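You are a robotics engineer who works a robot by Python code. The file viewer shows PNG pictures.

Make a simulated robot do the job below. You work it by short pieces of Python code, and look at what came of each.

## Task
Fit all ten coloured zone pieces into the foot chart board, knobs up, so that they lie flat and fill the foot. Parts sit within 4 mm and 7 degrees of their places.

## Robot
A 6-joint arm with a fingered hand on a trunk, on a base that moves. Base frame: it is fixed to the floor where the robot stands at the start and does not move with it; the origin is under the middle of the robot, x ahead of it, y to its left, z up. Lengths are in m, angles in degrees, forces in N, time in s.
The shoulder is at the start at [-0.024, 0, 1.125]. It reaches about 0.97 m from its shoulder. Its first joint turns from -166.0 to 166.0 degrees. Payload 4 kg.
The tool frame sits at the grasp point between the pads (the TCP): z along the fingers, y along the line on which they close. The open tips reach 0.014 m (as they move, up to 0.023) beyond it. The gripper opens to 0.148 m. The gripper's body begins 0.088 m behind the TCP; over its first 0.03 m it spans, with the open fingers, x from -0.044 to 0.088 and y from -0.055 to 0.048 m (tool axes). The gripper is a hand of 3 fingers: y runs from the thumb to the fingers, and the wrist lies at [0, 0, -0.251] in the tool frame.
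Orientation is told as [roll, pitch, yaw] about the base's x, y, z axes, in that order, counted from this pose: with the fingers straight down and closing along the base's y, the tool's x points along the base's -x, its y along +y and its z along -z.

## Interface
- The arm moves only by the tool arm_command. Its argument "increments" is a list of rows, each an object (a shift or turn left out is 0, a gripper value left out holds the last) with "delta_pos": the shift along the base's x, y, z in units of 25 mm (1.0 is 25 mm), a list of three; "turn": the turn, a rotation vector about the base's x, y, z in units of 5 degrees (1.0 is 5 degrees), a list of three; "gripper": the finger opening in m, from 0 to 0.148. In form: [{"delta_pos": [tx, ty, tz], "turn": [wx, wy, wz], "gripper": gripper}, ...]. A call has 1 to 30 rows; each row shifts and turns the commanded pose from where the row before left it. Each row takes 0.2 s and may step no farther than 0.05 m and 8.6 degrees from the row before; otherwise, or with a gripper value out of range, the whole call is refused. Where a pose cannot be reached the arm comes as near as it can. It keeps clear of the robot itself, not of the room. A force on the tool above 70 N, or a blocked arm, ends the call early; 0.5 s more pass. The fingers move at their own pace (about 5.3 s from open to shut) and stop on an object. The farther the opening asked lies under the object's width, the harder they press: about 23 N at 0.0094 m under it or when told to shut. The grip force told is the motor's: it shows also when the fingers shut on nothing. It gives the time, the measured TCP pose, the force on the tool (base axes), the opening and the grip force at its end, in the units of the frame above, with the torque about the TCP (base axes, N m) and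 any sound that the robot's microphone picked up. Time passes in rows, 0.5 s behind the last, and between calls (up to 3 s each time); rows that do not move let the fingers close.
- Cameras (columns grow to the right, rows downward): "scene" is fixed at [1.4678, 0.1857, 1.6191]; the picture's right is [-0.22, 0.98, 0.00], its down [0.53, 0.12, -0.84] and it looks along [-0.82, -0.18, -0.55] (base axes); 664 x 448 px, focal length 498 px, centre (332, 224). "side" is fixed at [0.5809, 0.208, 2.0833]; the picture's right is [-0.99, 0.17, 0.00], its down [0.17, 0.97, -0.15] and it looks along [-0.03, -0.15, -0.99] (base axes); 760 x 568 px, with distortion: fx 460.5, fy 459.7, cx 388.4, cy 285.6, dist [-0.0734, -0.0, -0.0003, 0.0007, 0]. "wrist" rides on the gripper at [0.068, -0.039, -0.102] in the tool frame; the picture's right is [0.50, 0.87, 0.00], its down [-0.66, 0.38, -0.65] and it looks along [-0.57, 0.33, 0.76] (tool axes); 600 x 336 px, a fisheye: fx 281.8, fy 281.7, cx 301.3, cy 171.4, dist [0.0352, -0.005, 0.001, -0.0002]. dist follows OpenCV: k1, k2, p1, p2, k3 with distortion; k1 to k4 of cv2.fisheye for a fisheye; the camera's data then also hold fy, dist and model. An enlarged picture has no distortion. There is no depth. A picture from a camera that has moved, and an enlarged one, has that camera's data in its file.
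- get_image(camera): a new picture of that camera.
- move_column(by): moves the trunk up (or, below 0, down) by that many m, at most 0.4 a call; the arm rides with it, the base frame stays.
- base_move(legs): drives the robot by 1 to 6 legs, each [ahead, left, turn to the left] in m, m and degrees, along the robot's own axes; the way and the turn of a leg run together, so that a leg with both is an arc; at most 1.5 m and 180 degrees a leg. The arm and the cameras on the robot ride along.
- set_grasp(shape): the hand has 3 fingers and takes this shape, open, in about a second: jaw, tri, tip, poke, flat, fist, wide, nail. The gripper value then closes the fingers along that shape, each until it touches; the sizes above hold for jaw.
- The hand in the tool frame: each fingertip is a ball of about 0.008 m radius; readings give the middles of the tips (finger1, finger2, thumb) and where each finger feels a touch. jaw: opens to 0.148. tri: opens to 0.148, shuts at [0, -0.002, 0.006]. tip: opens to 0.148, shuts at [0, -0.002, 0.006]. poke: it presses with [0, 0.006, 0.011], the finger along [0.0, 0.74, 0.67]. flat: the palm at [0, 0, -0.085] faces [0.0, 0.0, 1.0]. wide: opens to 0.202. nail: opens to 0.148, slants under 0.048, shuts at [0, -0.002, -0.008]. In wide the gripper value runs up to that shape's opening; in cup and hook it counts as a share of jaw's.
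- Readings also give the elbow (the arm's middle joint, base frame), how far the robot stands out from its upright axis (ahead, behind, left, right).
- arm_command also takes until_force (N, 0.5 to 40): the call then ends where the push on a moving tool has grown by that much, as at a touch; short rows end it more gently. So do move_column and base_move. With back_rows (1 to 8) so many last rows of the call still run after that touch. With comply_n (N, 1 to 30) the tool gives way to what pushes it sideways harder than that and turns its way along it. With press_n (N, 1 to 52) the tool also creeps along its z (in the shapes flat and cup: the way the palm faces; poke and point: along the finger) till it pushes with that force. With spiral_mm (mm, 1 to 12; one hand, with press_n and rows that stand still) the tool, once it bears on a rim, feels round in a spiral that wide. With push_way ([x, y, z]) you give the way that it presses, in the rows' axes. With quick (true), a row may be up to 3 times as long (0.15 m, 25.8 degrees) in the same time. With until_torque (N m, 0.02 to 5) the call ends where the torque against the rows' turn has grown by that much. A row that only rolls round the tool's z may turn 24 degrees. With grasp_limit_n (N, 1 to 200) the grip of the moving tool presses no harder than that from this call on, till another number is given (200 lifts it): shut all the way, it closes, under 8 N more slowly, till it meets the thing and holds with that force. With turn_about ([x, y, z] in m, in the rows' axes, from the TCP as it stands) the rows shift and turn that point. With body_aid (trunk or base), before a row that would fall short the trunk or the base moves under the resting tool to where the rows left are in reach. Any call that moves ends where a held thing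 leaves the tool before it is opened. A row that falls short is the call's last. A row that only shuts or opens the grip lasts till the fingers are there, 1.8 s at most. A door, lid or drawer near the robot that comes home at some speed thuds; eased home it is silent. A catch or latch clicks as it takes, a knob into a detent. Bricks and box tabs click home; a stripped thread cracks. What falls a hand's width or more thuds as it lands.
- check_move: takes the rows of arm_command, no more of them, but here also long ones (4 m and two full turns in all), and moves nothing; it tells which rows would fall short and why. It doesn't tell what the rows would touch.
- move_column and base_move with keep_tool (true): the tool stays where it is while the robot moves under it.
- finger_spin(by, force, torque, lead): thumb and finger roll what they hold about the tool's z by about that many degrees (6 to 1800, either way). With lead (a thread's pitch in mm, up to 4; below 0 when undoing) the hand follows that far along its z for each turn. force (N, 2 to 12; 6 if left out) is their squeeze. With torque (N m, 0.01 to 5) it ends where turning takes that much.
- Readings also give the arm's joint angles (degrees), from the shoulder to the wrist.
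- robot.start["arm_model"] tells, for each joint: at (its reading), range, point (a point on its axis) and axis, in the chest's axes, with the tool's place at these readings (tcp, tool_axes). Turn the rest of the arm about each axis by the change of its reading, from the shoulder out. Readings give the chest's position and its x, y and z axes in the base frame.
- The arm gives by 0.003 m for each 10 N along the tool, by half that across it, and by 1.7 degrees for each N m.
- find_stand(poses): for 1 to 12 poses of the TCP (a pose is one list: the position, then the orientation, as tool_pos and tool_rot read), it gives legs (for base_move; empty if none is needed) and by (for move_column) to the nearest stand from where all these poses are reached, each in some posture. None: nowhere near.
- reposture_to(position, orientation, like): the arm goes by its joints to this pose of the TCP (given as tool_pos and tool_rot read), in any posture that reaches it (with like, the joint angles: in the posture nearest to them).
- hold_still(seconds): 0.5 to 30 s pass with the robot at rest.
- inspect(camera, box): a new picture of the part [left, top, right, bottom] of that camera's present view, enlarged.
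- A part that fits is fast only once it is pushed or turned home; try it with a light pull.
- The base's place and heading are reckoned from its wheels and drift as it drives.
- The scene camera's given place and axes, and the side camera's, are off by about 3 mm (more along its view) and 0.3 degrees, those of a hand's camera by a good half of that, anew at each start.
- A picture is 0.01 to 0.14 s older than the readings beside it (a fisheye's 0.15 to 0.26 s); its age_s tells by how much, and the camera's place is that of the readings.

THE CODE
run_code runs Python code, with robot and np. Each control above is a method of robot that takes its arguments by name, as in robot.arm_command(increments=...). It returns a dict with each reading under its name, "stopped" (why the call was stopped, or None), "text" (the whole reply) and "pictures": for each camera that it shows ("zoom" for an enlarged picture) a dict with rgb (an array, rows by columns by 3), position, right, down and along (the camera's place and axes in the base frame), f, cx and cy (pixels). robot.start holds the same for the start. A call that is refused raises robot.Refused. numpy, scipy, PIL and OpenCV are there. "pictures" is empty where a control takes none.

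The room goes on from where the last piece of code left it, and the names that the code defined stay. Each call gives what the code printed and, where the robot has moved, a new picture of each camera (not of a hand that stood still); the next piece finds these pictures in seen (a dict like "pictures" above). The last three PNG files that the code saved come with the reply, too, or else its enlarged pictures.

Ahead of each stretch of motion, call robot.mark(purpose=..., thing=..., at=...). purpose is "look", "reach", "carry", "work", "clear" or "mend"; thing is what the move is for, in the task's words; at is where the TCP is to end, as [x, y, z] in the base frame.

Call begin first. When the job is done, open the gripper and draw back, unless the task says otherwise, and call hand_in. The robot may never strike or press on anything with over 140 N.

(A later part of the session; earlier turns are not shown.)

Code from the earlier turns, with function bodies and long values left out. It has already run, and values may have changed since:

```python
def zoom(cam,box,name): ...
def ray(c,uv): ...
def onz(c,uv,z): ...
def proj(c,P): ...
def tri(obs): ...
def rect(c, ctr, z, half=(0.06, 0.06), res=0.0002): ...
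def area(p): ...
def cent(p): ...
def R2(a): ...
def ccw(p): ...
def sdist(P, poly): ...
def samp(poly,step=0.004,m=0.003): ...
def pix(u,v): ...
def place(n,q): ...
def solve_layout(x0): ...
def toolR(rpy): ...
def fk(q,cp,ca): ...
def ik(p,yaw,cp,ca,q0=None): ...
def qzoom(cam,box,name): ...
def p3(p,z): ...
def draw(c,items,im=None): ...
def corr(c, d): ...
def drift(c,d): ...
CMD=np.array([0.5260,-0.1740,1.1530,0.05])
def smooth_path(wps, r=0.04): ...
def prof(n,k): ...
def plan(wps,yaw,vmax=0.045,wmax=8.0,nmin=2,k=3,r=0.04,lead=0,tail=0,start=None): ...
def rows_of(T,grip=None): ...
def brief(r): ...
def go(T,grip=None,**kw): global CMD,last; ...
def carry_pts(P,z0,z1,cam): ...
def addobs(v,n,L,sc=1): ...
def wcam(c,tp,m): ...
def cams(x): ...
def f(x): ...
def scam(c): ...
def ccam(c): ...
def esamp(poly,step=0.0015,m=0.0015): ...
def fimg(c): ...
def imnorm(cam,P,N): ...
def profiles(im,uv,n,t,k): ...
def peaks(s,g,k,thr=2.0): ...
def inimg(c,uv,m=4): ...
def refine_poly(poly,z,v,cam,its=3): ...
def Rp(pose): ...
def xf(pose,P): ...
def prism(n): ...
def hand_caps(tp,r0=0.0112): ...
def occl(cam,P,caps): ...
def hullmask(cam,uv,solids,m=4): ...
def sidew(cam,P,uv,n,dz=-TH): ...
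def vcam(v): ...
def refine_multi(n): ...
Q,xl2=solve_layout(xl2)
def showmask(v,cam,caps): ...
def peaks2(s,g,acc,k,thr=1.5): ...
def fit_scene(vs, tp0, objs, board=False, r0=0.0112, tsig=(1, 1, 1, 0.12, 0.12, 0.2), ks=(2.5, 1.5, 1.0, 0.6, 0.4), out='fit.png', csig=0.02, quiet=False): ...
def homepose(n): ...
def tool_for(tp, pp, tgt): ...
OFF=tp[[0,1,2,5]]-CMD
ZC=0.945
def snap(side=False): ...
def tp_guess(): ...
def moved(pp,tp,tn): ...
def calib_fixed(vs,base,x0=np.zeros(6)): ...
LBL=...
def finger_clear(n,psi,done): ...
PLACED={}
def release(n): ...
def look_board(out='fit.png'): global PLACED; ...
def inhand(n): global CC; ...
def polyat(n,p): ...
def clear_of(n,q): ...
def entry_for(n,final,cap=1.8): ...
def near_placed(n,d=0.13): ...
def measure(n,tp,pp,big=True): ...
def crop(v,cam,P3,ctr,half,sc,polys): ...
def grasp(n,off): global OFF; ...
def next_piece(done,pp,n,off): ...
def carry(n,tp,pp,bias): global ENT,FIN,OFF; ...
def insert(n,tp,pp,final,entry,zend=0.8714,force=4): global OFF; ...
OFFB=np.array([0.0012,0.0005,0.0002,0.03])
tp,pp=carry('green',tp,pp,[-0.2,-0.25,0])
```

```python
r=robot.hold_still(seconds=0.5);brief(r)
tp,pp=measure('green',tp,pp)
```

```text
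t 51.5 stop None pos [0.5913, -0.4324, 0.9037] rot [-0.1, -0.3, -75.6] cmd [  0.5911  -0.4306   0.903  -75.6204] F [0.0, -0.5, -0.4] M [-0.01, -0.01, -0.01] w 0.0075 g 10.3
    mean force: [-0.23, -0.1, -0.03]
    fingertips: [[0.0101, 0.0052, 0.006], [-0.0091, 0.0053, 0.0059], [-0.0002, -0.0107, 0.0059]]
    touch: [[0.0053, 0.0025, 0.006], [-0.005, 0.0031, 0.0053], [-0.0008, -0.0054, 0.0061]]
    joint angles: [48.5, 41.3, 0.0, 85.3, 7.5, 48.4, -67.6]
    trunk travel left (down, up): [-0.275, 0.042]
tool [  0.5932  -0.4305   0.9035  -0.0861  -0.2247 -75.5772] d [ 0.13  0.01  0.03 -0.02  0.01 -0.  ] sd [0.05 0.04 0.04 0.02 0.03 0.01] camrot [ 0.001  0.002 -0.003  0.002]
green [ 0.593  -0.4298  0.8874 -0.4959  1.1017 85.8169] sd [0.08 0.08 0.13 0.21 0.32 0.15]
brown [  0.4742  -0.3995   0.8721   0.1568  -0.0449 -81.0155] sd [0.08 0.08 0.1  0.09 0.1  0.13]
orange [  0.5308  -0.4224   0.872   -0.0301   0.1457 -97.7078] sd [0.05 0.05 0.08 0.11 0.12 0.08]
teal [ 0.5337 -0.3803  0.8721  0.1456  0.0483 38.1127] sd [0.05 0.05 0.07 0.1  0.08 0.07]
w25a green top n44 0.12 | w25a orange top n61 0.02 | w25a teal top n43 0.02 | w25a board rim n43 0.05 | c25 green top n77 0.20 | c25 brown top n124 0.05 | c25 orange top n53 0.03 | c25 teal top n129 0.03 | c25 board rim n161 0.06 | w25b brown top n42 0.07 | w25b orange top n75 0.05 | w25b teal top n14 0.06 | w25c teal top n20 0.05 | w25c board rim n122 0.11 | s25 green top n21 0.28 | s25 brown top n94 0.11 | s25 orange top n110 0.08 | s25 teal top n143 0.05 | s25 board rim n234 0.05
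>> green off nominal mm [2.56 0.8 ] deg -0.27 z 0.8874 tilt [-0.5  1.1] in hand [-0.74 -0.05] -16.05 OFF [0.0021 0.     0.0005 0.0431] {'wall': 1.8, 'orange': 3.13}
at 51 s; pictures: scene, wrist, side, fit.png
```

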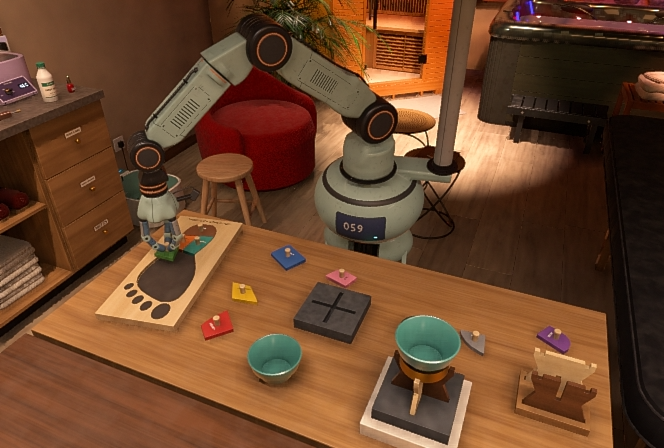

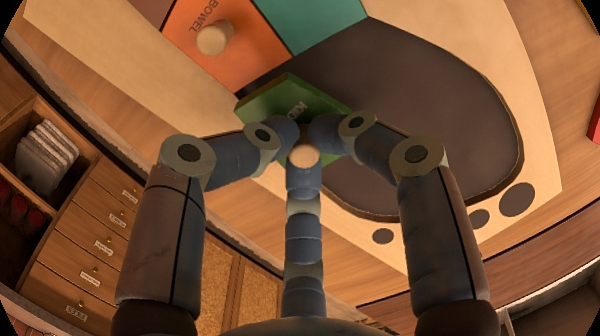

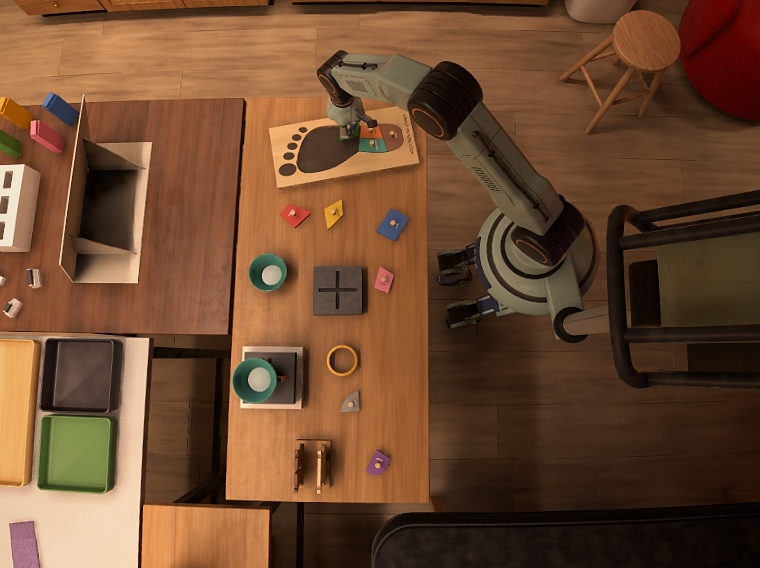

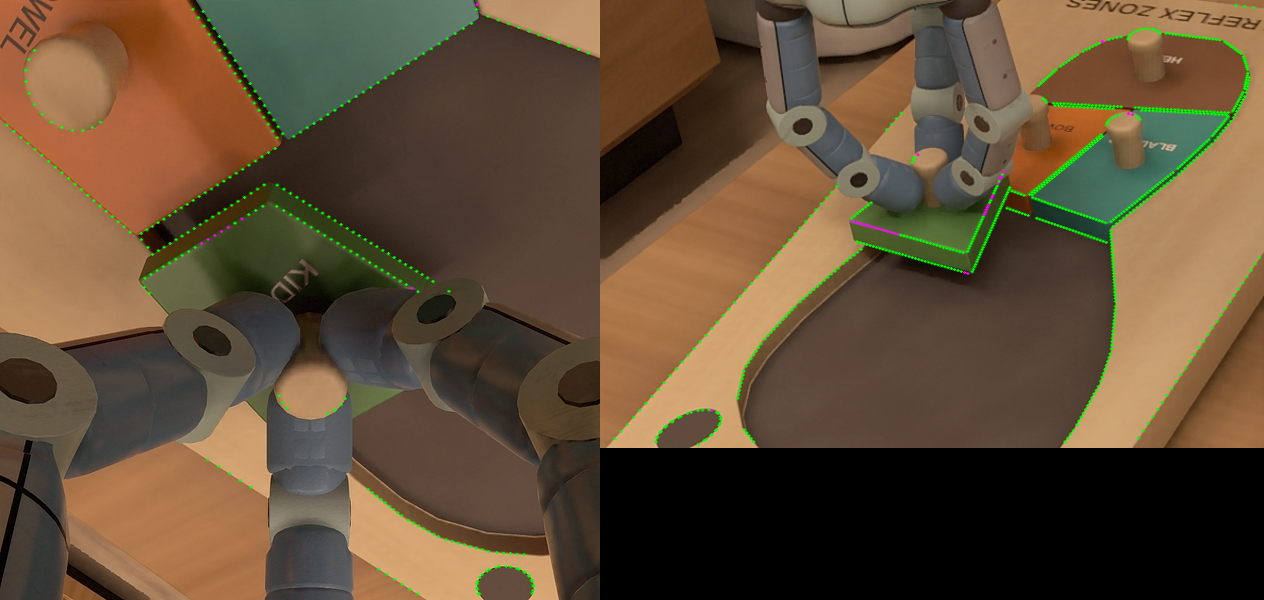

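```python
def carry(n,tp,pp,bias):
    global OFF,FIN,ENT
    FIN=Q[n]+np.array(bias)*[1e-3,1e-3,1];ENT=entry_for(n,FIN);OFF=OFFB.copy()
    h=tool_for(tp,pp,np.r_[FIN[:2]+ENT,0.887,FIN[2]])-OFF
    T=plan([[*CMD[:2],ZC],[*h[:2],ZC],h[:3]+[0,0,0.001]],h[3],k=4,r=0.03,lead=2,tail=3);T=np.vstack([T,h,h,h])
    robot.mark(purpose='carry',thing=LBL[n],at=[float(h[0]),float(h[1]),0.888])
    r=go(T)
    return measure(n,tp,pp)
tp,pp=insert('green',tp,pp,FIN+[-0.0002,0,0],ENT+[0.0002,0])
```

```text
shift mm/deg [-1.1   0.27 -3.65  0.27] [ -2.8   -0.98 -16.05   0.27]
t 52.8 stop None pos [0.5878, -0.4313, 0.8882] rot [-0.1, -0.3, -75.6] cmd [  0.5883  -0.4316   0.887  -75.3479] F [-0.3, -0.5, -0.5] M [0.0, 0.01, -0.04] w 0.0075 g 10.1
    fingertips: [[0.0101, 0.0052, 0.006], [-0.0101, 0.0045, 0.0058], [-0.0002, -0.0107, 0.0059]]
    touch: [[0.0047, 0.0032, 0.0059], [-0.0053, 0.0029, 0.0067], [0.0002, -0.0055, 0.0055]]
    joint angles: [48.7, 42.6, 0.0, 85.9, 7.8, 46.6, -68.1]
    joints allow a turn about the tool's z of: [240.0, -100.0]
    trunk travel left (down, up): [-0.275, 0.042]
tool [  0.5897  -0.4314   0.8884  -0.0698  -0.2223 -75.6032] d [ 0.15  0.05  0.04 -0.02 -0.02 -0.  ] sd [0.05 0.03 0.04 0.02 0.03 0.01] camrot [-0.     0.001 -0.003  0.002]
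green [ 0.5898 -0.431   0.8715 -0.7043 -0.4995 86.0917] sd [0.12 0.08 0.16 0.21 0.51 0.19]
brown [  0.4744  -0.3993   0.8722   0.1769  -0.1201 -81.2012] sd [0.08 0.08 0.09 0.08 0.1  0.12]
orange [  0.5304  -0.4223   0.8719  -0.0618   0.1462 -97.7719] sd [0.05 0.05 0.07 0.11 0.12 0.08]
teal [ 0.5337 -0.3803  0.872   0.1429  0.0544 38.1216] sd [0.05 0.04 0.06 0.1  0.08 0.07]
w26a green top n44 0.04 | w26a orange top n62 0.01 | w26a teal top n50 0.02 | w26a board rim n37 0.04 | c26 green top n78 0.10 | c26 brown top n124 0.04 | c26 orange top n50 0.06 | c26 teal top n129 0.04 | c26 board rim n161 0.06 | w26b brown top n44 0.01 | w26b orange top n77 0.04 | w26b teal top n14 0.04 | w26c teal top n28 0.05 | w26c board rim n128 0.09 | s26 green top n20 0.16 | s26 brown top n94 0.14 | s26 orange top n114 0.08 | s26 teal top n143 0.05 | s26 board rim n230 0.05
>> green off nominal mm [-0.63 -0.34] deg 0.00 z 0.8715 tilt [-0.7 -0.5] in hand [-0.39  0.17] -16.93 OFF [ 0.0014  0.0002  0.0014 -0.2553] {'wall': 0.17, 'orange': 0.28}
at 53 s; pictures: scene, wrist, side, fit.png
```

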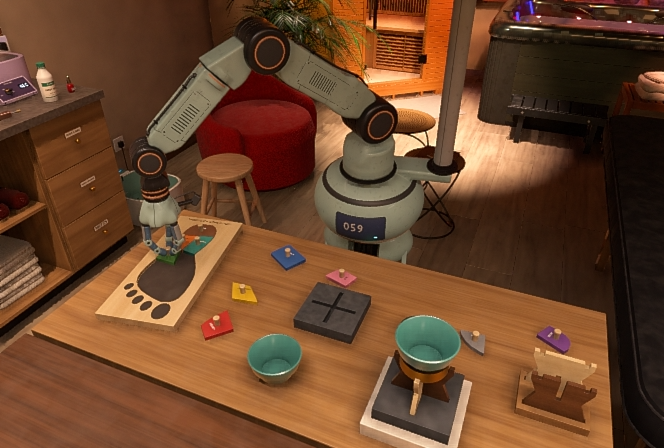

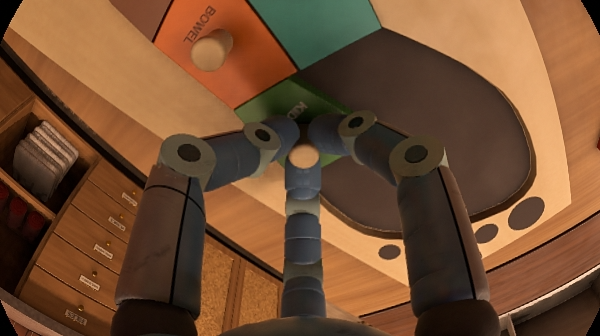

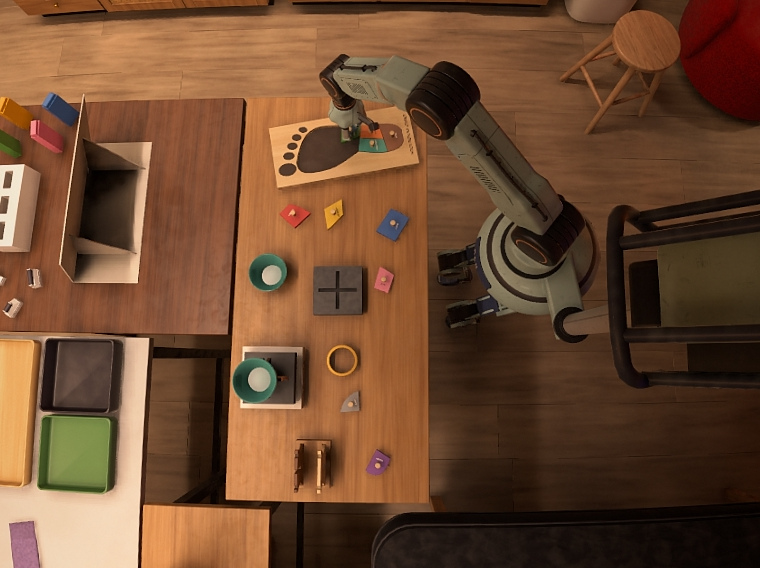

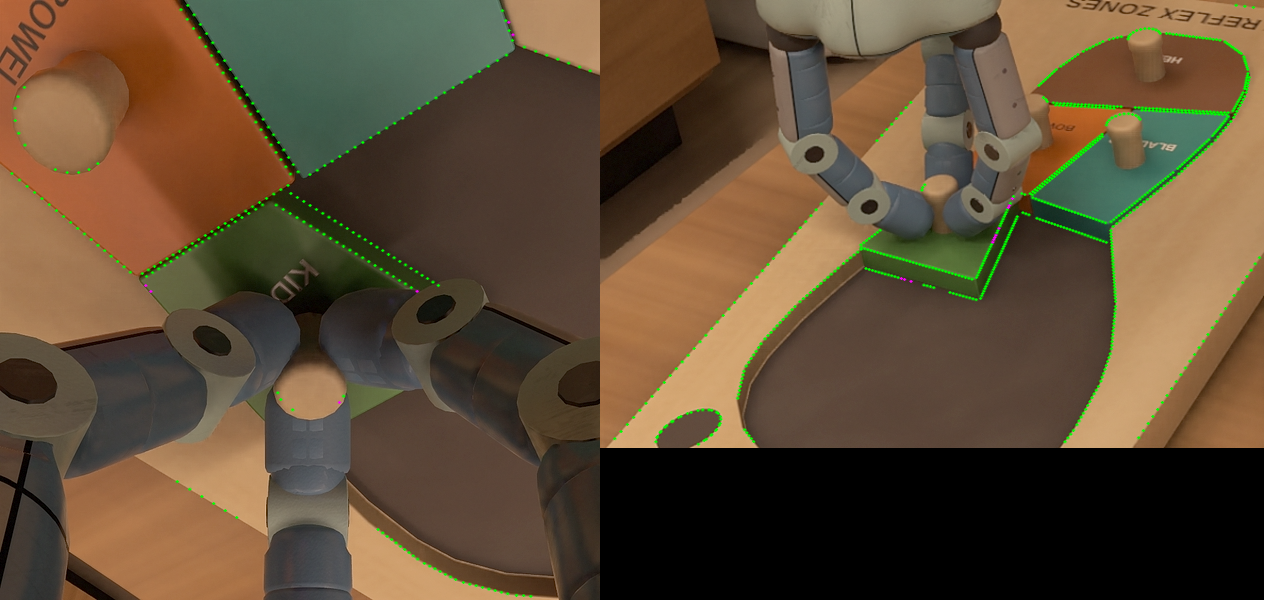

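```python
tp,pp=next_piece('green',pp,'yellow',[0.0006,-0.0002,0,0.05])
```

```text
t 54.6 stop None pos [0.589, -0.4336, 0.9157] rot [-0.1, -0.3, -75.6] cmd [  0.5883  -0.4316   0.915  -75.3479] F [0.6, 0.1, 0.5] M [0.0, 0.03, 0.0] w 0.0234 g 0.1
    fingertips: [[0.0172, 0.0105, 0.0058], [-0.0166, 0.0099, 0.0058], [-0.0003, -0.0205, 0.0059]]
    joint angles: [49.0, 40.1, 0.0, 85.4, 7.4, 49.5, -67.9]
    joints allow a turn about the tool's z of: [240.0, -100.0]
    trunk travel left (down, up): [-0.275, 0.042]
t 58.6 stop None pos [0.6689, -0.2033, 0.8765] rot [0.0, 0.2, -70.8] cmd [  0.6709  -0.2049   0.8768 -71.    ] F [-0.1, 0.4, -0.1] M [0.0, 0.03, -0.02] w 0.0076 g 10.1
    mean force: [0.02, 0.31, 0.44]
    fingertips: [[0.0097, 0.0066, 0.0062], [-0.0099, 0.0059, 0.0055], [0.0, -0.0106, 0.0058]]
    touch: [[0.005, 0.0042, 0.006], [-0.0046, 0.0035, 0.0058], [0.0003, -0.0055, 0.0056]]
    joint angles: [24.0, 34.2, 0.0, 102.2, 5.4, 36.9, -47.1]
    joints allow a turn about the tool's z of: [220.0, -120.0]
    trunk travel left (down, up): [-0.275, 0.042]
brown   off mm [-0.53  0.07] deg -0.45 z 0.8717 tilt [0.4 0.1]
orange  off mm [-0.33 -0.26] deg -0.06 z 0.8718 tilt [ 0. -0.]
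teal    off mm [ 0.27 -0.05] deg -0.04 z 0.8721 tilt [0.2 0. ]
green   off mm [-0.43 -0.02] deg -0.52 z 0.8722 tilt [-0.3  1. ]
tool [  0.6716  -0.2049   0.8764   0.0199  -0.0151 -71.0593] d [ 0.1   0.26 -0.42  0.02  0.03 -0.11] sd [0.49 0.4  0.27 0.12 0.12 0.11] camrot [-0.011  0.001 -0.     0.   ]
yellow [ 0.6718 -0.2043  0.8603  0.2387 -0.8249 -0.4658] sd [0.46 0.4  0.17 0.17 0.32 0.13]
red [ 0.7793 -0.2212  0.86   -0.0002 -0.0002 -0.306 ] sd [0.44 0.37 0.01 0.01 0.01 0.16]
w28a yellow top n56 0.05 | w28a red top n38 0.03 | c28 yellow top n74 0.07 | c28 red top n54 0.06 | w28c yellow top n19 0.03 | w28c red top n33 0.05
in hand [-0.52  0.35] dz -16.12 off [ 0.0007  0.0001 -0.0004 -0.0593]
at 59 s; pictures: scene, wrist, side, fb.png, fit.png
```

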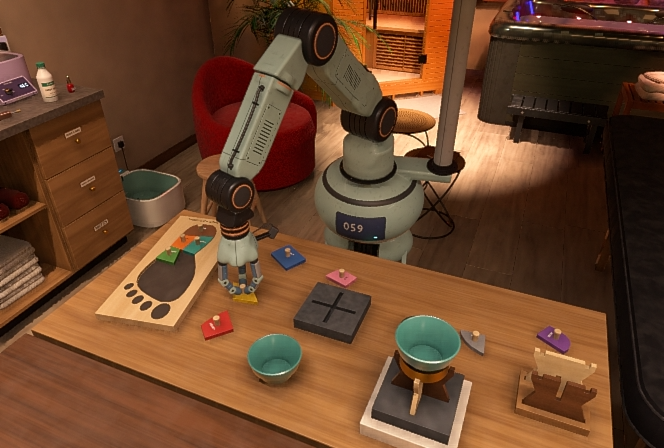

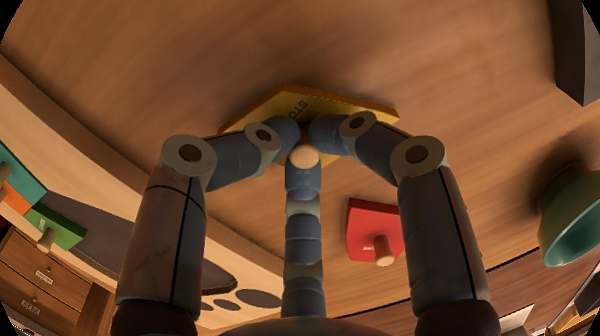

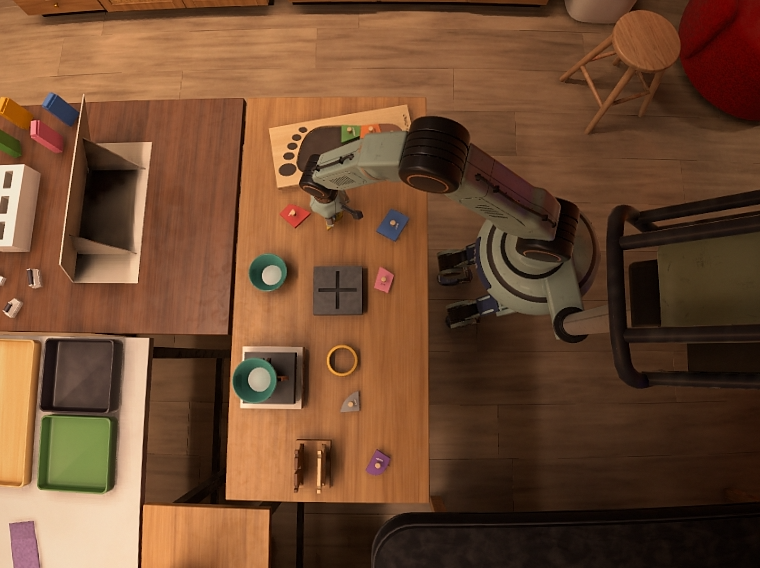

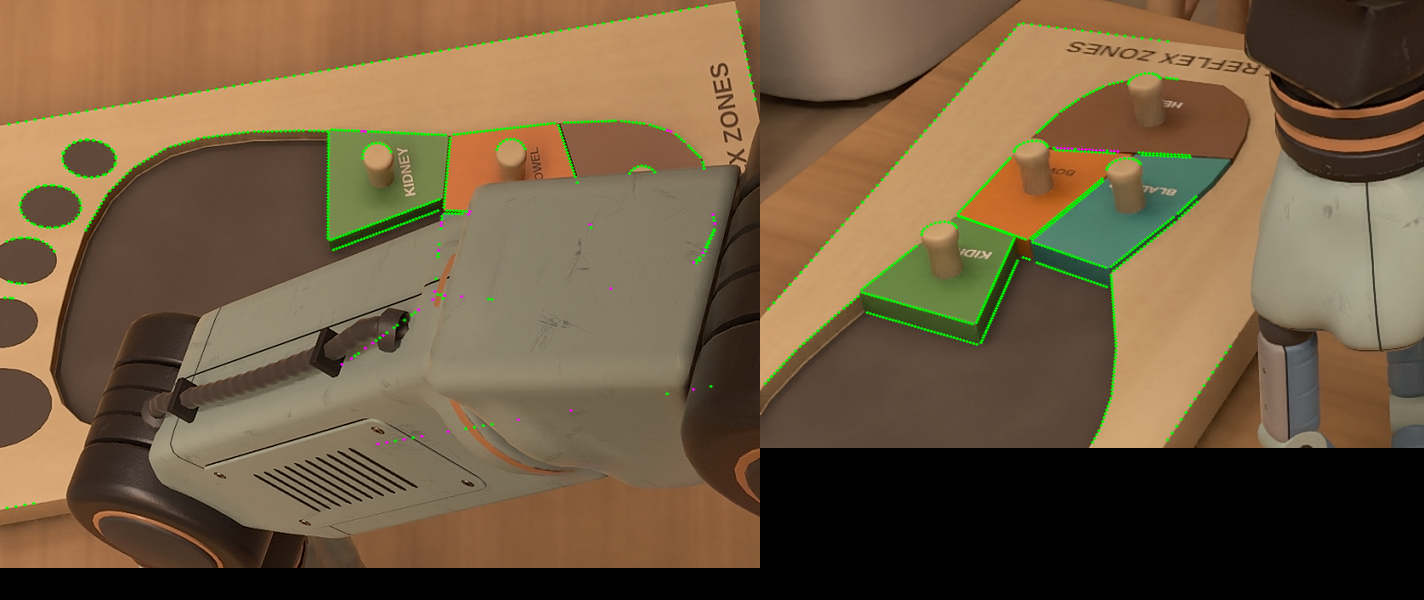

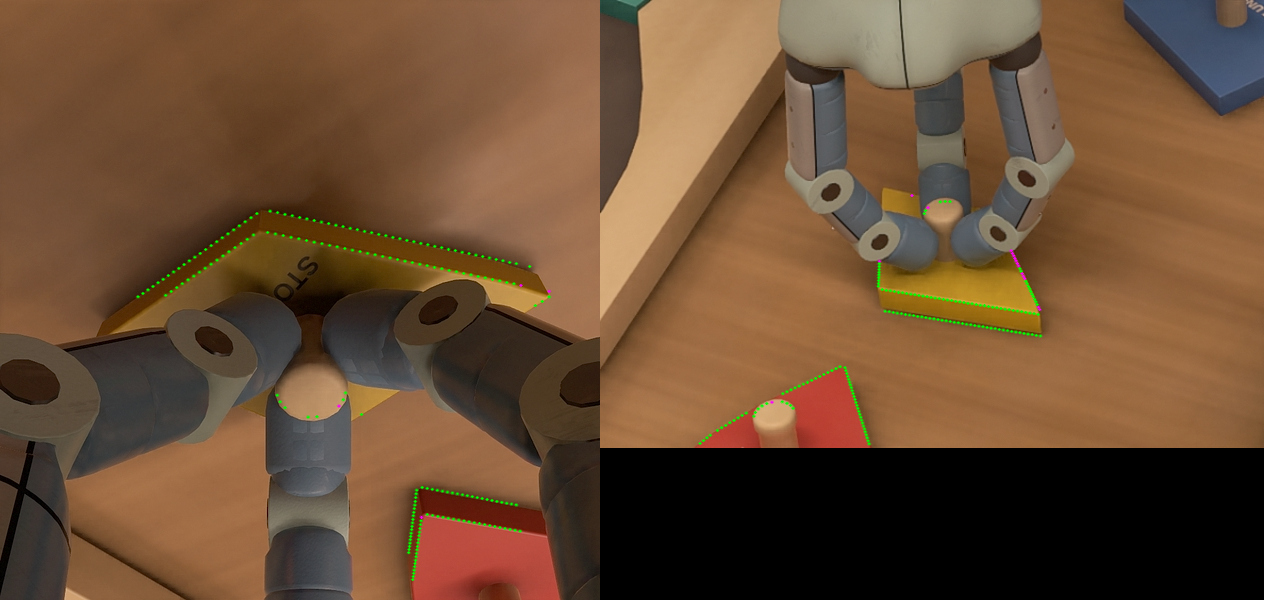

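```python
OFFB=np.array([0.0017,0.0001,0.0005,0.03])
tp,pp=carry('yellow',tp,pp,[-0.1,-0.3,0])
```

```text
final {'wall': -0.07, 'orange': 1.45, 'teal': 0.91, 'green': 0.73} entry [2.25 0.25] {'wall': 0.56, 'orange': 3.57, 'teal': 3.03, 'green': 0.52}
t 61.5 stop None pos [0.5973, -0.3846, 0.9036] rot [0.2, -0.1, -79.5] cmd [  0.5989  -0.3826   0.9026 -79.4664] F [0.1, -0.3, 0.5] M [-0.01, 0.02, 0.03] w 0.0076 g 9.2
    mean force: [0.03, 0.16, -0.54]
    fingertips: [[0.0097, 0.0066, 0.0062], [-0.0099, 0.0059, 0.0055], [0.0, -0.0106, 0.0058]]
    touch: [[0.0051, 0.0042, 0.0066], [-0.0047, 0.0029, 0.0056], [-0.0001, -0.0065, 0.0058]]
    joint angles: [44.7, 37.3, 0.0, 92.8, 7.8, 44.6, -60.4]
    joints allow a turn about the tool's z of: [230.0, -110.0]
    trunk travel left (down, up): [-0.275, 0.042]
tool [  0.6004  -0.3829   0.9035   0.1182  -0.1399 -79.5336] d [ 0.1  -0.01 -0.   -0.01  0.01  0.01] sd [0.05 0.03 0.05 0.02 0.03 0.01] camrot [ 0.    -0.002  0.003  0.002]
yellow [ 0.6007 -0.3822  0.8879 -0.8375 -0.4059 -9.5181] sd [0.07 0.08 0.13 0.17 0.28 0.11]
brown [  0.4743  -0.3995   0.8721   0.1775   0.0993 -81.2481] sd [0.07 0.08 0.1  0.09 0.1  0.09]
orange [  0.5303  -0.4225   0.8718  -0.069    0.0054 -97.7537] sd [0.06 0.09 0.13 0.13 0.16 0.11]
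teal [ 0.5337 -0.3805  0.8718  0.2933  0.1184 38.0469] sd [0.05 0.05 0.07 0.1  0.11 0.08]
green [ 0.5898 -0.4309  0.8721 -0.108   1.0374 85.6521] sd [0.07 0.14 0.1  0.15 0.17 0.2 ]
w29a yellow top n57 0.11 | w29a orange top n23 0.04 | w29a teal top n68 0.02 | w29a green top n27 0.02 | w29a board rim n78 0.07 | c29 yellow top n51 0.12 | c29 brown top n68 0.10 | c29 orange top n16 0.07 | c29 teal top n74 0.05 | c29 green top n57 0.06 | c29 board rim n180 0.08 | w29b brown top n91 0.04 | w29b orange top n86 0.04 | w29b teal top n98 0.02 | w29b board rim n20 0.04 | w29c yellow top n21 0.03 | w29c board rim n46 0.10 | s29 yellow top n35 0.18 | s29 brown top n94 0.11 | s29 orange top n85 0.09 | s29 teal top n130 0.06 | s29 board rim n214 0.05
>> yellow off nominal mm [ 1.89 -0.41] deg -0.68 z 0.8879 tilt [-0.8 -0.4] in hand [-0.6   0.45] -15.59 OFF [ 0.0015 -0.0003  0.0009 -0.0671] {'wall': 1.31, 'orange': 2.94, 'teal': 2.46, 'green': 0.69}
at 62 s; pictures: scene, wrist, side, fit.png
```

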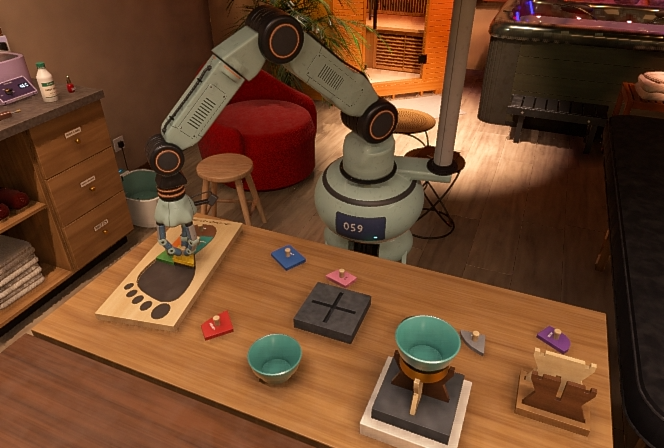

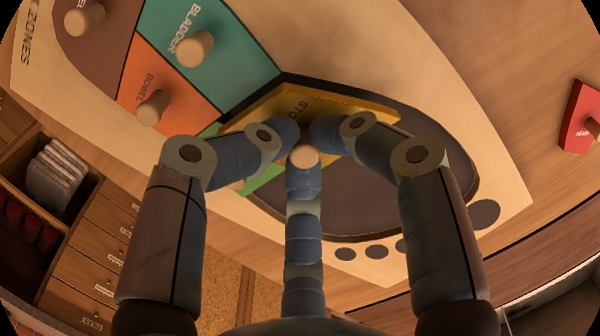

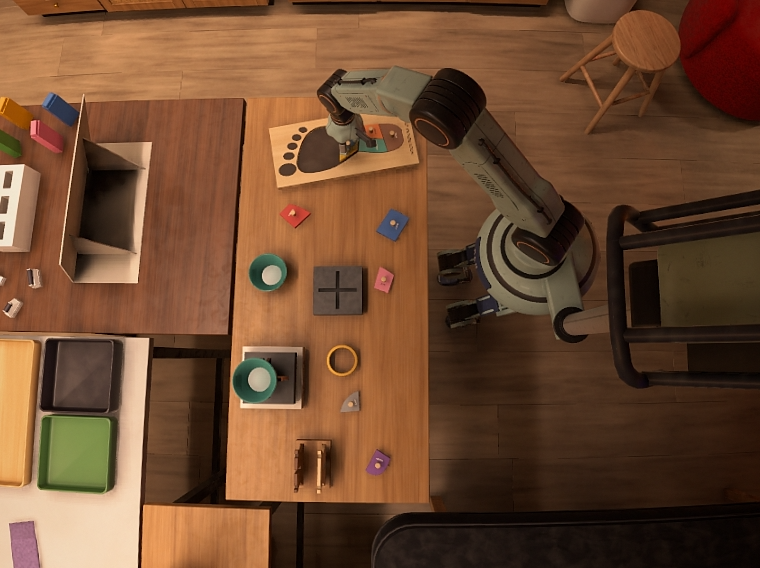

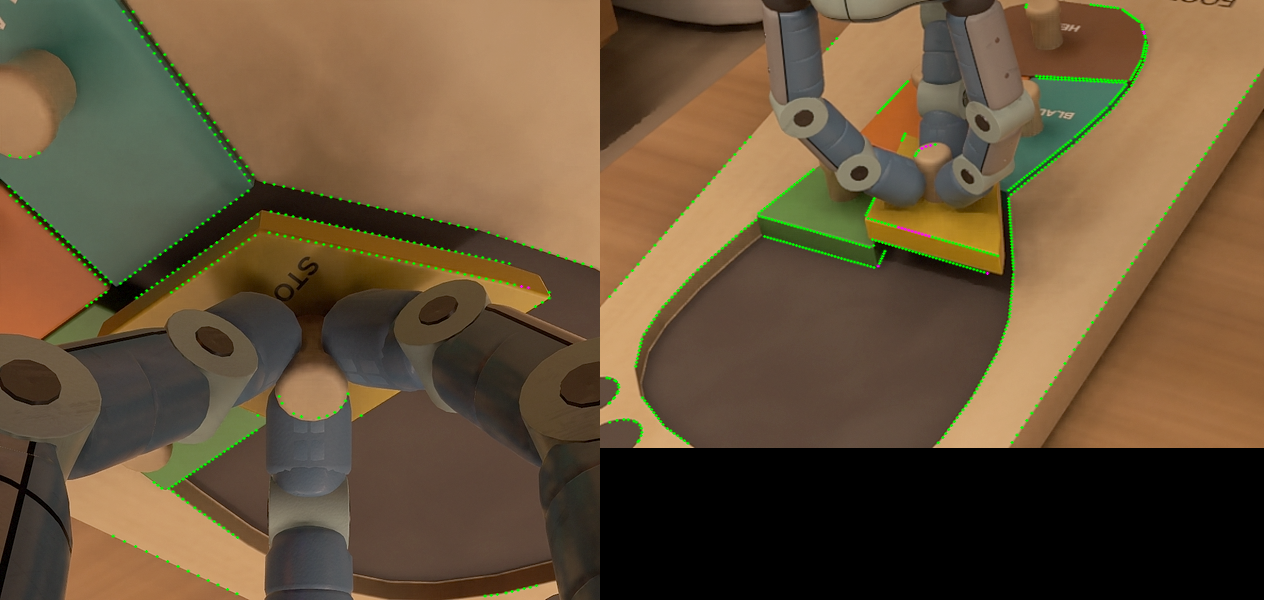

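```python
FIN=Q['yellow']+[0.0001,-0.0002,-0.45];ENT=np.array([0.0022,0.0005]);print(clear_of('yellow',FIN),clear_of('yellow',FIN+[*ENT,0]))
tp,pp=insert('yellow',tp,pp,FIN,ENT)
```

```text
{'wall': 0.26, 'orange': 1.31, 'teal': 0.82, 'green': 1.1} {'wall': 0.64, 'orange': 3.32, 'teal': 2.82, 'green': 1.15}
shift mm/deg [ 0.36  0.83 -4.1   0.23] [ -1.84   0.33 -16.5    0.23]
t 62.7 stop None pos [0.5972, -0.3828, 0.8873] rot [0.2, -0.2, -79.0] cmd [  0.597   -0.3822   0.8861 -79.2412] F [0.8, 0.5, 2.5] M [-0.02, 0.02, 0.0] w 0.0083 g 7.6
    fingertips: [[0.0097, 0.0066, 0.0062], [-0.0099, 0.0059, 0.0055], [0.0001, -0.011, 0.0055]]
    touch: [[0.0051, 0.004, 0.0062], [-0.005, 0.004, 0.0062], [-0.0001, -0.0066, 0.0051]]
    joint angles: [44.6, 38.7, 0.0, 93.3, 8.1, 42.6, -61.1]
    joints allow a turn about the tool's z of: [230.0, -110.0]
    trunk travel left (down, up): [-0.275, 0.042]
tool [  0.5999  -0.3817   0.8884   0.1188  -0.1362 -79.0354] d [ 0.05  0.01 -0.03 -0.01 -0.01  0.01] sd [0.05 0.02 0.04 0.02 0.03 0.01] camrot [-0.    -0.003  0.003  0.   ]
yellow [ 0.5998 -0.3809  0.8726  0.2642  1.8641 -9.4514] sd [0.09 0.09 0.11 0.29 0.35 0.11]
brown [  0.4743  -0.3995   0.872    0.155    0.1468 -81.2433] sd [0.07 0.08 0.09 0.09 0.09 0.08]
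orange [  0.5304  -0.4225   0.8719  -0.0135  -0.0059 -97.7352] sd [0.07 0.08 0.12 0.12 0.13 0.11]
teal [ 0.5337 -0.3805  0.8719  0.2542  0.0577 38.0781] sd [0.05 0.05 0.08 0.1  0.13 0.08]
green [ 0.5899 -0.431   0.8722 -0.0361  1.108  85.6505] sd [0.07 0.13 0.09 0.13 0.16 0.19]
w30a yellow top n57 0.10 | w30a orange top n11 0.02 | w30a teal top n56 0.01 | w30a green top n26 0.01 | w30a board rim n71 0.05 | c30 yellow top n54 0.19 | c30 brown top n75 0.09 | c30 orange top n32 0.07 | c30 teal top n54 0.05 | c30 green top n64 0.06 | c30 board rim n160 0.08 | w30b brown top n90 0.03 | w30b orange top n77 0.04 | w30b teal top n89 0.02 | w30b board rim n24 0.03 | w30c yellow top n20 0.06 | w30c board rim n37 0.10 | s30 yellow top n34 0.26 | s30 brown top n94 0.11 | s30 orange top n79 0.09 | s30 teal top n116 0.04 | s30 board rim n208 0.06
>> yellow off nominal mm [0.95 0.88] deg -0.61 z 0.8726 tilt [0.3 1.9] in hand [-0.8   0.01] -15.8 OFF [0.0029 0.0005 0.0023 0.2059] {'wall': -0.29, 'orange': 1.76, 'teal': 1.27, 'green': 2.09}
at 63 s; pictures: scene, wrist, side, fit.png
```

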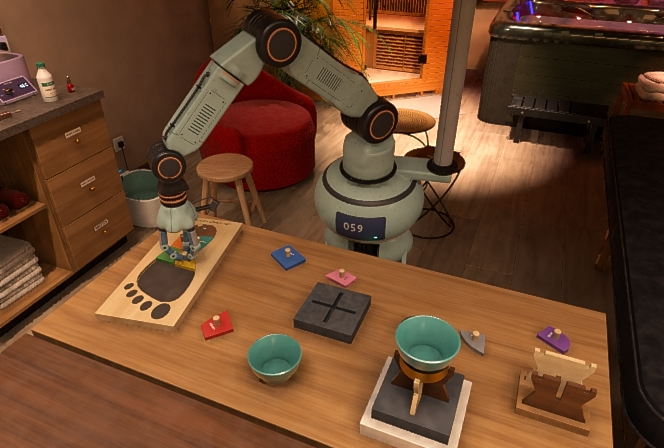

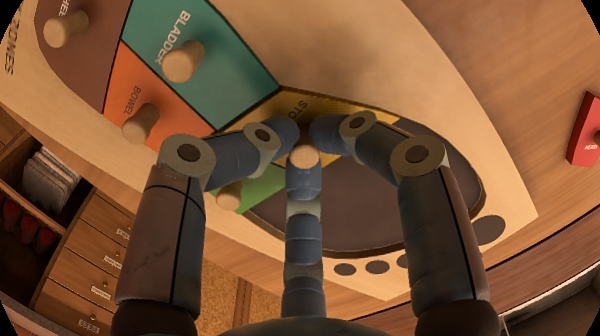

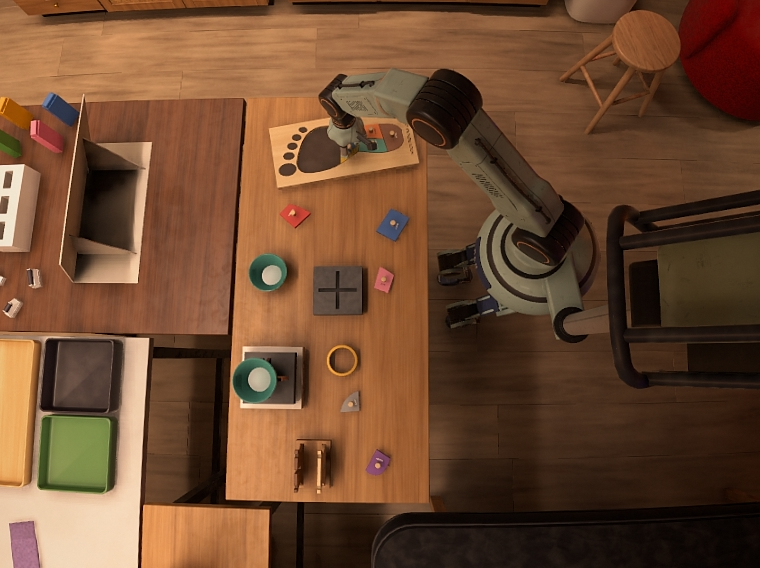

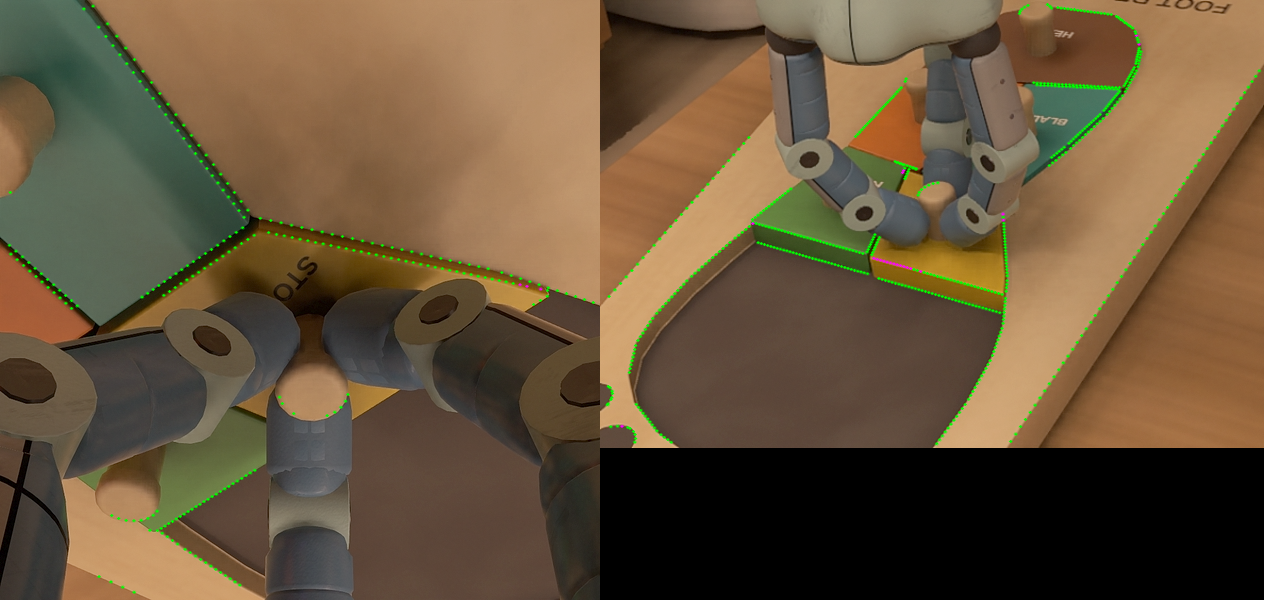

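```python
keep={k:v.copy() for k,v in PLACED.items()}
tp,pp=next_piece('yellow',pp,'blue',[0.0003,-0.0001,0,0.05])
```

```text
t 64.5 stop None pos [0.5973, -0.3823, 0.9141] rot [0.1, -0.2, -79.0] cmd [  0.597   -0.3822   0.9141 -79.2412] F [0.5, 0.2, 0.9] M [0.04, -0.01, 0.01] w 0.0255 g 0.1
    fingertips: [[0.0168, 0.0108, 0.0062], [-0.0182, 0.0092, 0.0065], [-0.0001, -0.0198, 0.0055]]
    joint angles: [44.8, 36.1, 0.0, 93.1, 7.6, 45.5, -60.8]
    joints allow a turn about the tool's z of: [230.0, -110.0]
    trunk travel left (down, up): [-0.275, 0.042]
t 68.6 stop None pos [0.5154, -0.1469, 0.8774] rot [0.0, 0.1, -77.2] cmd [  0.5151  -0.1458   0.8768 -77.    ] F [0.8, 0.2, -0.4] M [0.0, -0.02, -0.01] w 0.0106 g 6.7
    mean force: [0.14, -0.1, -0.16]
    fingertips: [[0.0094, 0.0053, 0.0047], [-0.01, 0.0068, 0.0048], [0.0003, -0.0119, 0.005]]
    touch: [[0.0053, 0.0027, 0.005], [-0.0055, 0.0019, 0.0058], [-0.0004, -0.0068, 0.0036]]
    joint angles: [25.4, 19.4, 0.0, 135.2, 10.1, 18.8, -47.5]
    joints allow a turn about the tool's z of: [220.0, -120.0]
    trunk travel left (down, up): [-0.275, 0.042]
brown   off mm [-0.67 -0.14] deg -0.02 z 0.8715 tilt [0.2 0.1]
orange  off mm [-0.27 -0.28] deg -0.12 z 0.8717 tilt [-0. -0.]
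teal    off mm [ 0.11 -0.24] deg 0.02 z 0.8719 tilt [0.2 0. ]
green   off mm [-0.42 -0.07] deg -0.54 z 0.8722 tilt [-0.2  1. ]
yellow  off mm [1.29 0.69] deg 0.10 z 0.8720 tilt [0.  0.4]
tool [  0.5161  -0.1465   0.877   -0.0847  -0.0257 -77.3506] d [ 0.67 -0.52  0.16 -0.08  0.02 -0.4 ] sd [0.54 0.41 0.22 0.13 0.13 0.09] camrot [ 0.     0.001 -0.     0.   ]
blue [ 0.5157 -0.1464  0.8611 -0.2392 -0.2991 -0.7749] sd [0.53 0.4  0.21 0.16 0.17 0.1 ]
pink [ 0.5659  0.003   0.86    0.0003  0.0004 -0.2112] sd [0.5  0.39 0.01 0.01 0.01 0.2 ]
w32a blue top n82 0.12 | c32 blue top n109 0.08 | c32 pink top n40 0.10 | w32b blue top n22 0.07 | w32c blue top n23 0.05 | w32c pink top n50 0.03
in hand [-0.12 -0.35] dz -15.85 off [ 0.001  -0.0006  0.0002 -0.3506]
at 69 s; pictures: scene, wrist, side, fb.png, fit.png
```

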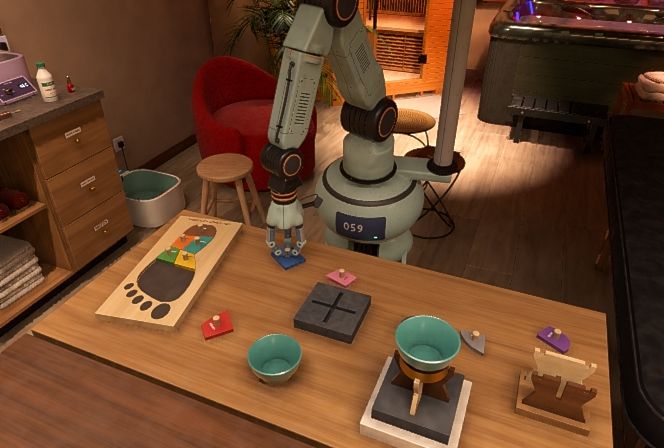

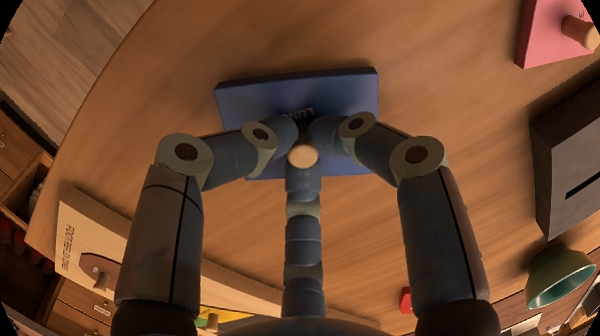

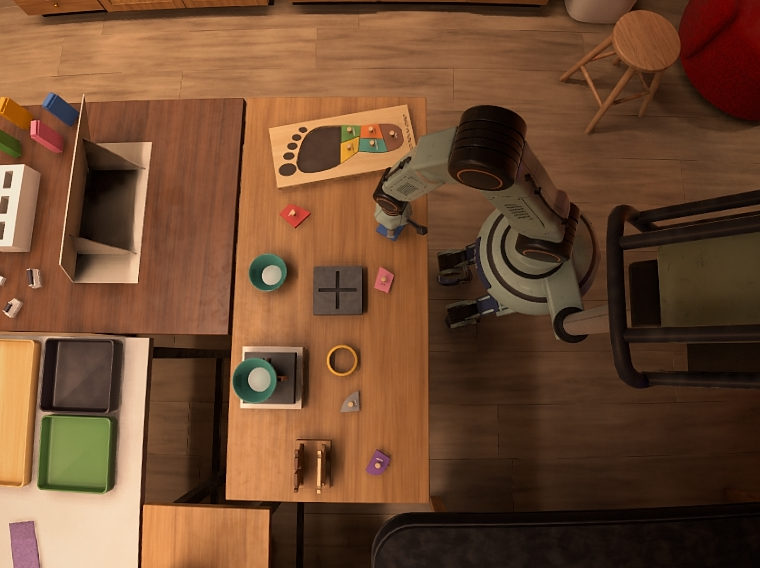

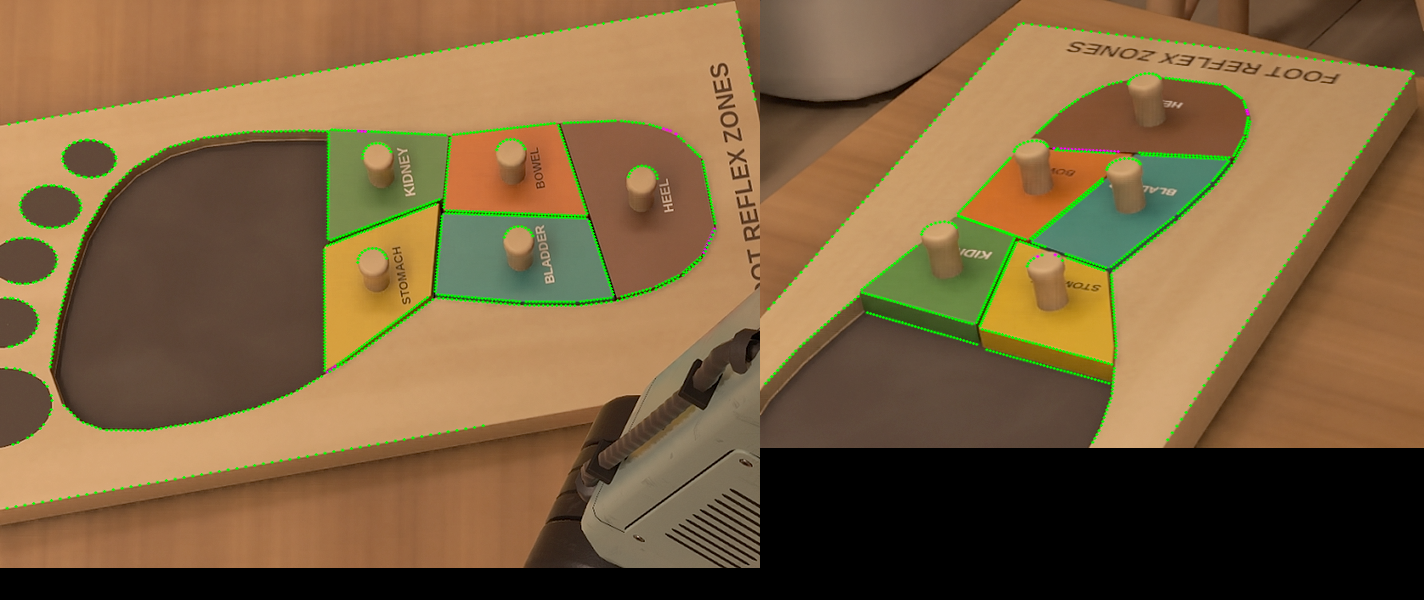

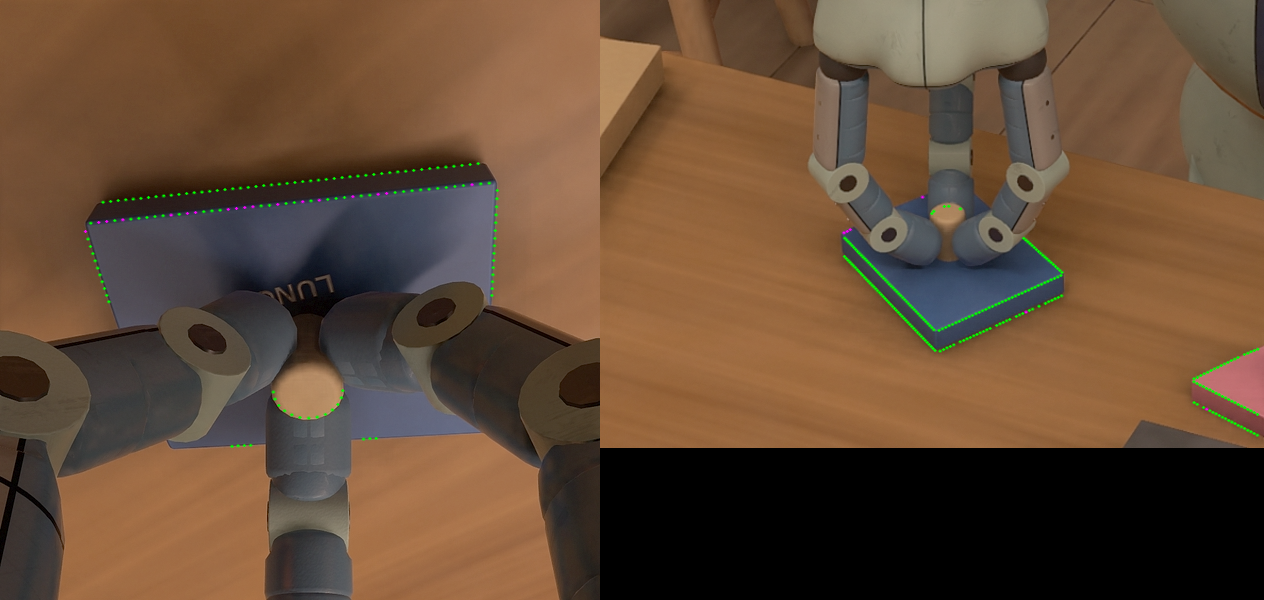

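```python
OFFB=np.array([0.0020,0.0,0.0006,0.0])
tp,pp=carry('blue',tp,pp,[-0.2,-0.3,0])
```

```text
final {'wall': 0.3, 'green': 1.39, 'yellow': -0.19} entry [2.5  1.75] {'wall': 1.86, 'green': 3.59, 'yellow': 2.01}
t 71.9 stop None pos [0.6467, -0.4221, 0.9026] rot [-0.1, 0.2, -45.3] cmd [  0.6477  -0.4217   0.9023 -45.0682] F [0.5, -0.4, 0.0] M [0.01, 0.0, 0.02] w 0.0102 g 9.9
    mean force: [-0.14, 0.22, -0.31]
    fingertips: [[0.0099, 0.0054, 0.0045], [-0.0102, 0.0047, 0.0048], [0.0003, -0.0119, 0.005]]
    touch: [[0.0048, 0.0014, 0.0053], [-0.0054, 0.0016, 0.0047], [0.0001, -0.0067, 0.0047]]
    joint angles: [43.9, 45.5, 0.0, 75.9, 6.4, 53.4, -92.3]
    joints allow a turn about the tool's z of: [260.0, -80.0]
    trunk travel left (down, up): [-0.275, 0.042]
tool [  0.65    -0.4208   0.9035  -0.1519   0.044  -45.2514] d [ 0.05 -0.01  0.02 -0.03  0.02 -0.  ] sd [0.05 0.05 0.05 0.04 0.03 0.02] camrot [-0.006 -0.003  0.001  0.001]
blue [ 0.6499 -0.4211  0.8874 -0.874  -0.8163 32.6809] sd [0.05 0.05 0.06 0.09 0.11 0.06]
orange [  0.5306  -0.4226   0.8718  -0.1597   0.0592 -97.7273] sd [0.07 0.08 0.11 0.15 0.15 0.15]
teal [ 0.5339 -0.3804  0.8719  0.1931  0.0445 38.138 ] sd [0.06 0.06 0.08 0.11 0.1  0.11]
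green [ 0.5898 -0.4307  0.8725 -0.4413  0.8818 85.5954] sd [0.06 0.07 0.14 0.14 0.16 0.1 ]
yellow [ 0.6001 -0.381   0.8721  0.0213  0.4231 -8.8228] sd [0.05 0.05 0.07 0.12 0.11 0.07]
w33a blue top n83 0.07 | w33a green top n71 0.12 | w33a yellow top n46 0.05 | w33a board rim n33 0.04 | c33 blue top n112 0.12 | c33 orange top n50 0.04 | c33 teal top n107 0.03 | c33 green top n25 0.22 | c33 yellow top n73 0.08 | c33 board rim n178 0.09 | w33b blue top n21 0.09 | w33b green top n45 0.12 | w33c blue top n23 0.09 | w33c yellow top n67 0.06 | w33c board rim n59 0.14 | s33 blue top n65 0.11 | s33 orange top n127 0.07 | s33 teal top n143 0.05 | s33 green top n106 0.08 | s33 yellow top n114 0.04 | s33 board rim n192 0.07
>> blue off nominal mm [2.81 2.14] deg 1.17 z 0.8874 tilt [-0.9 -0.8] in hand [ 0.15 -0.31] -16.14 OFF [ 0.0023  0.0009  0.0013 -0.1832] {'wall': 2.72, 'green': 3.72, 'yellow': 1.81}
at 72 s; pictures: scene, wrist, side, fit.png
```

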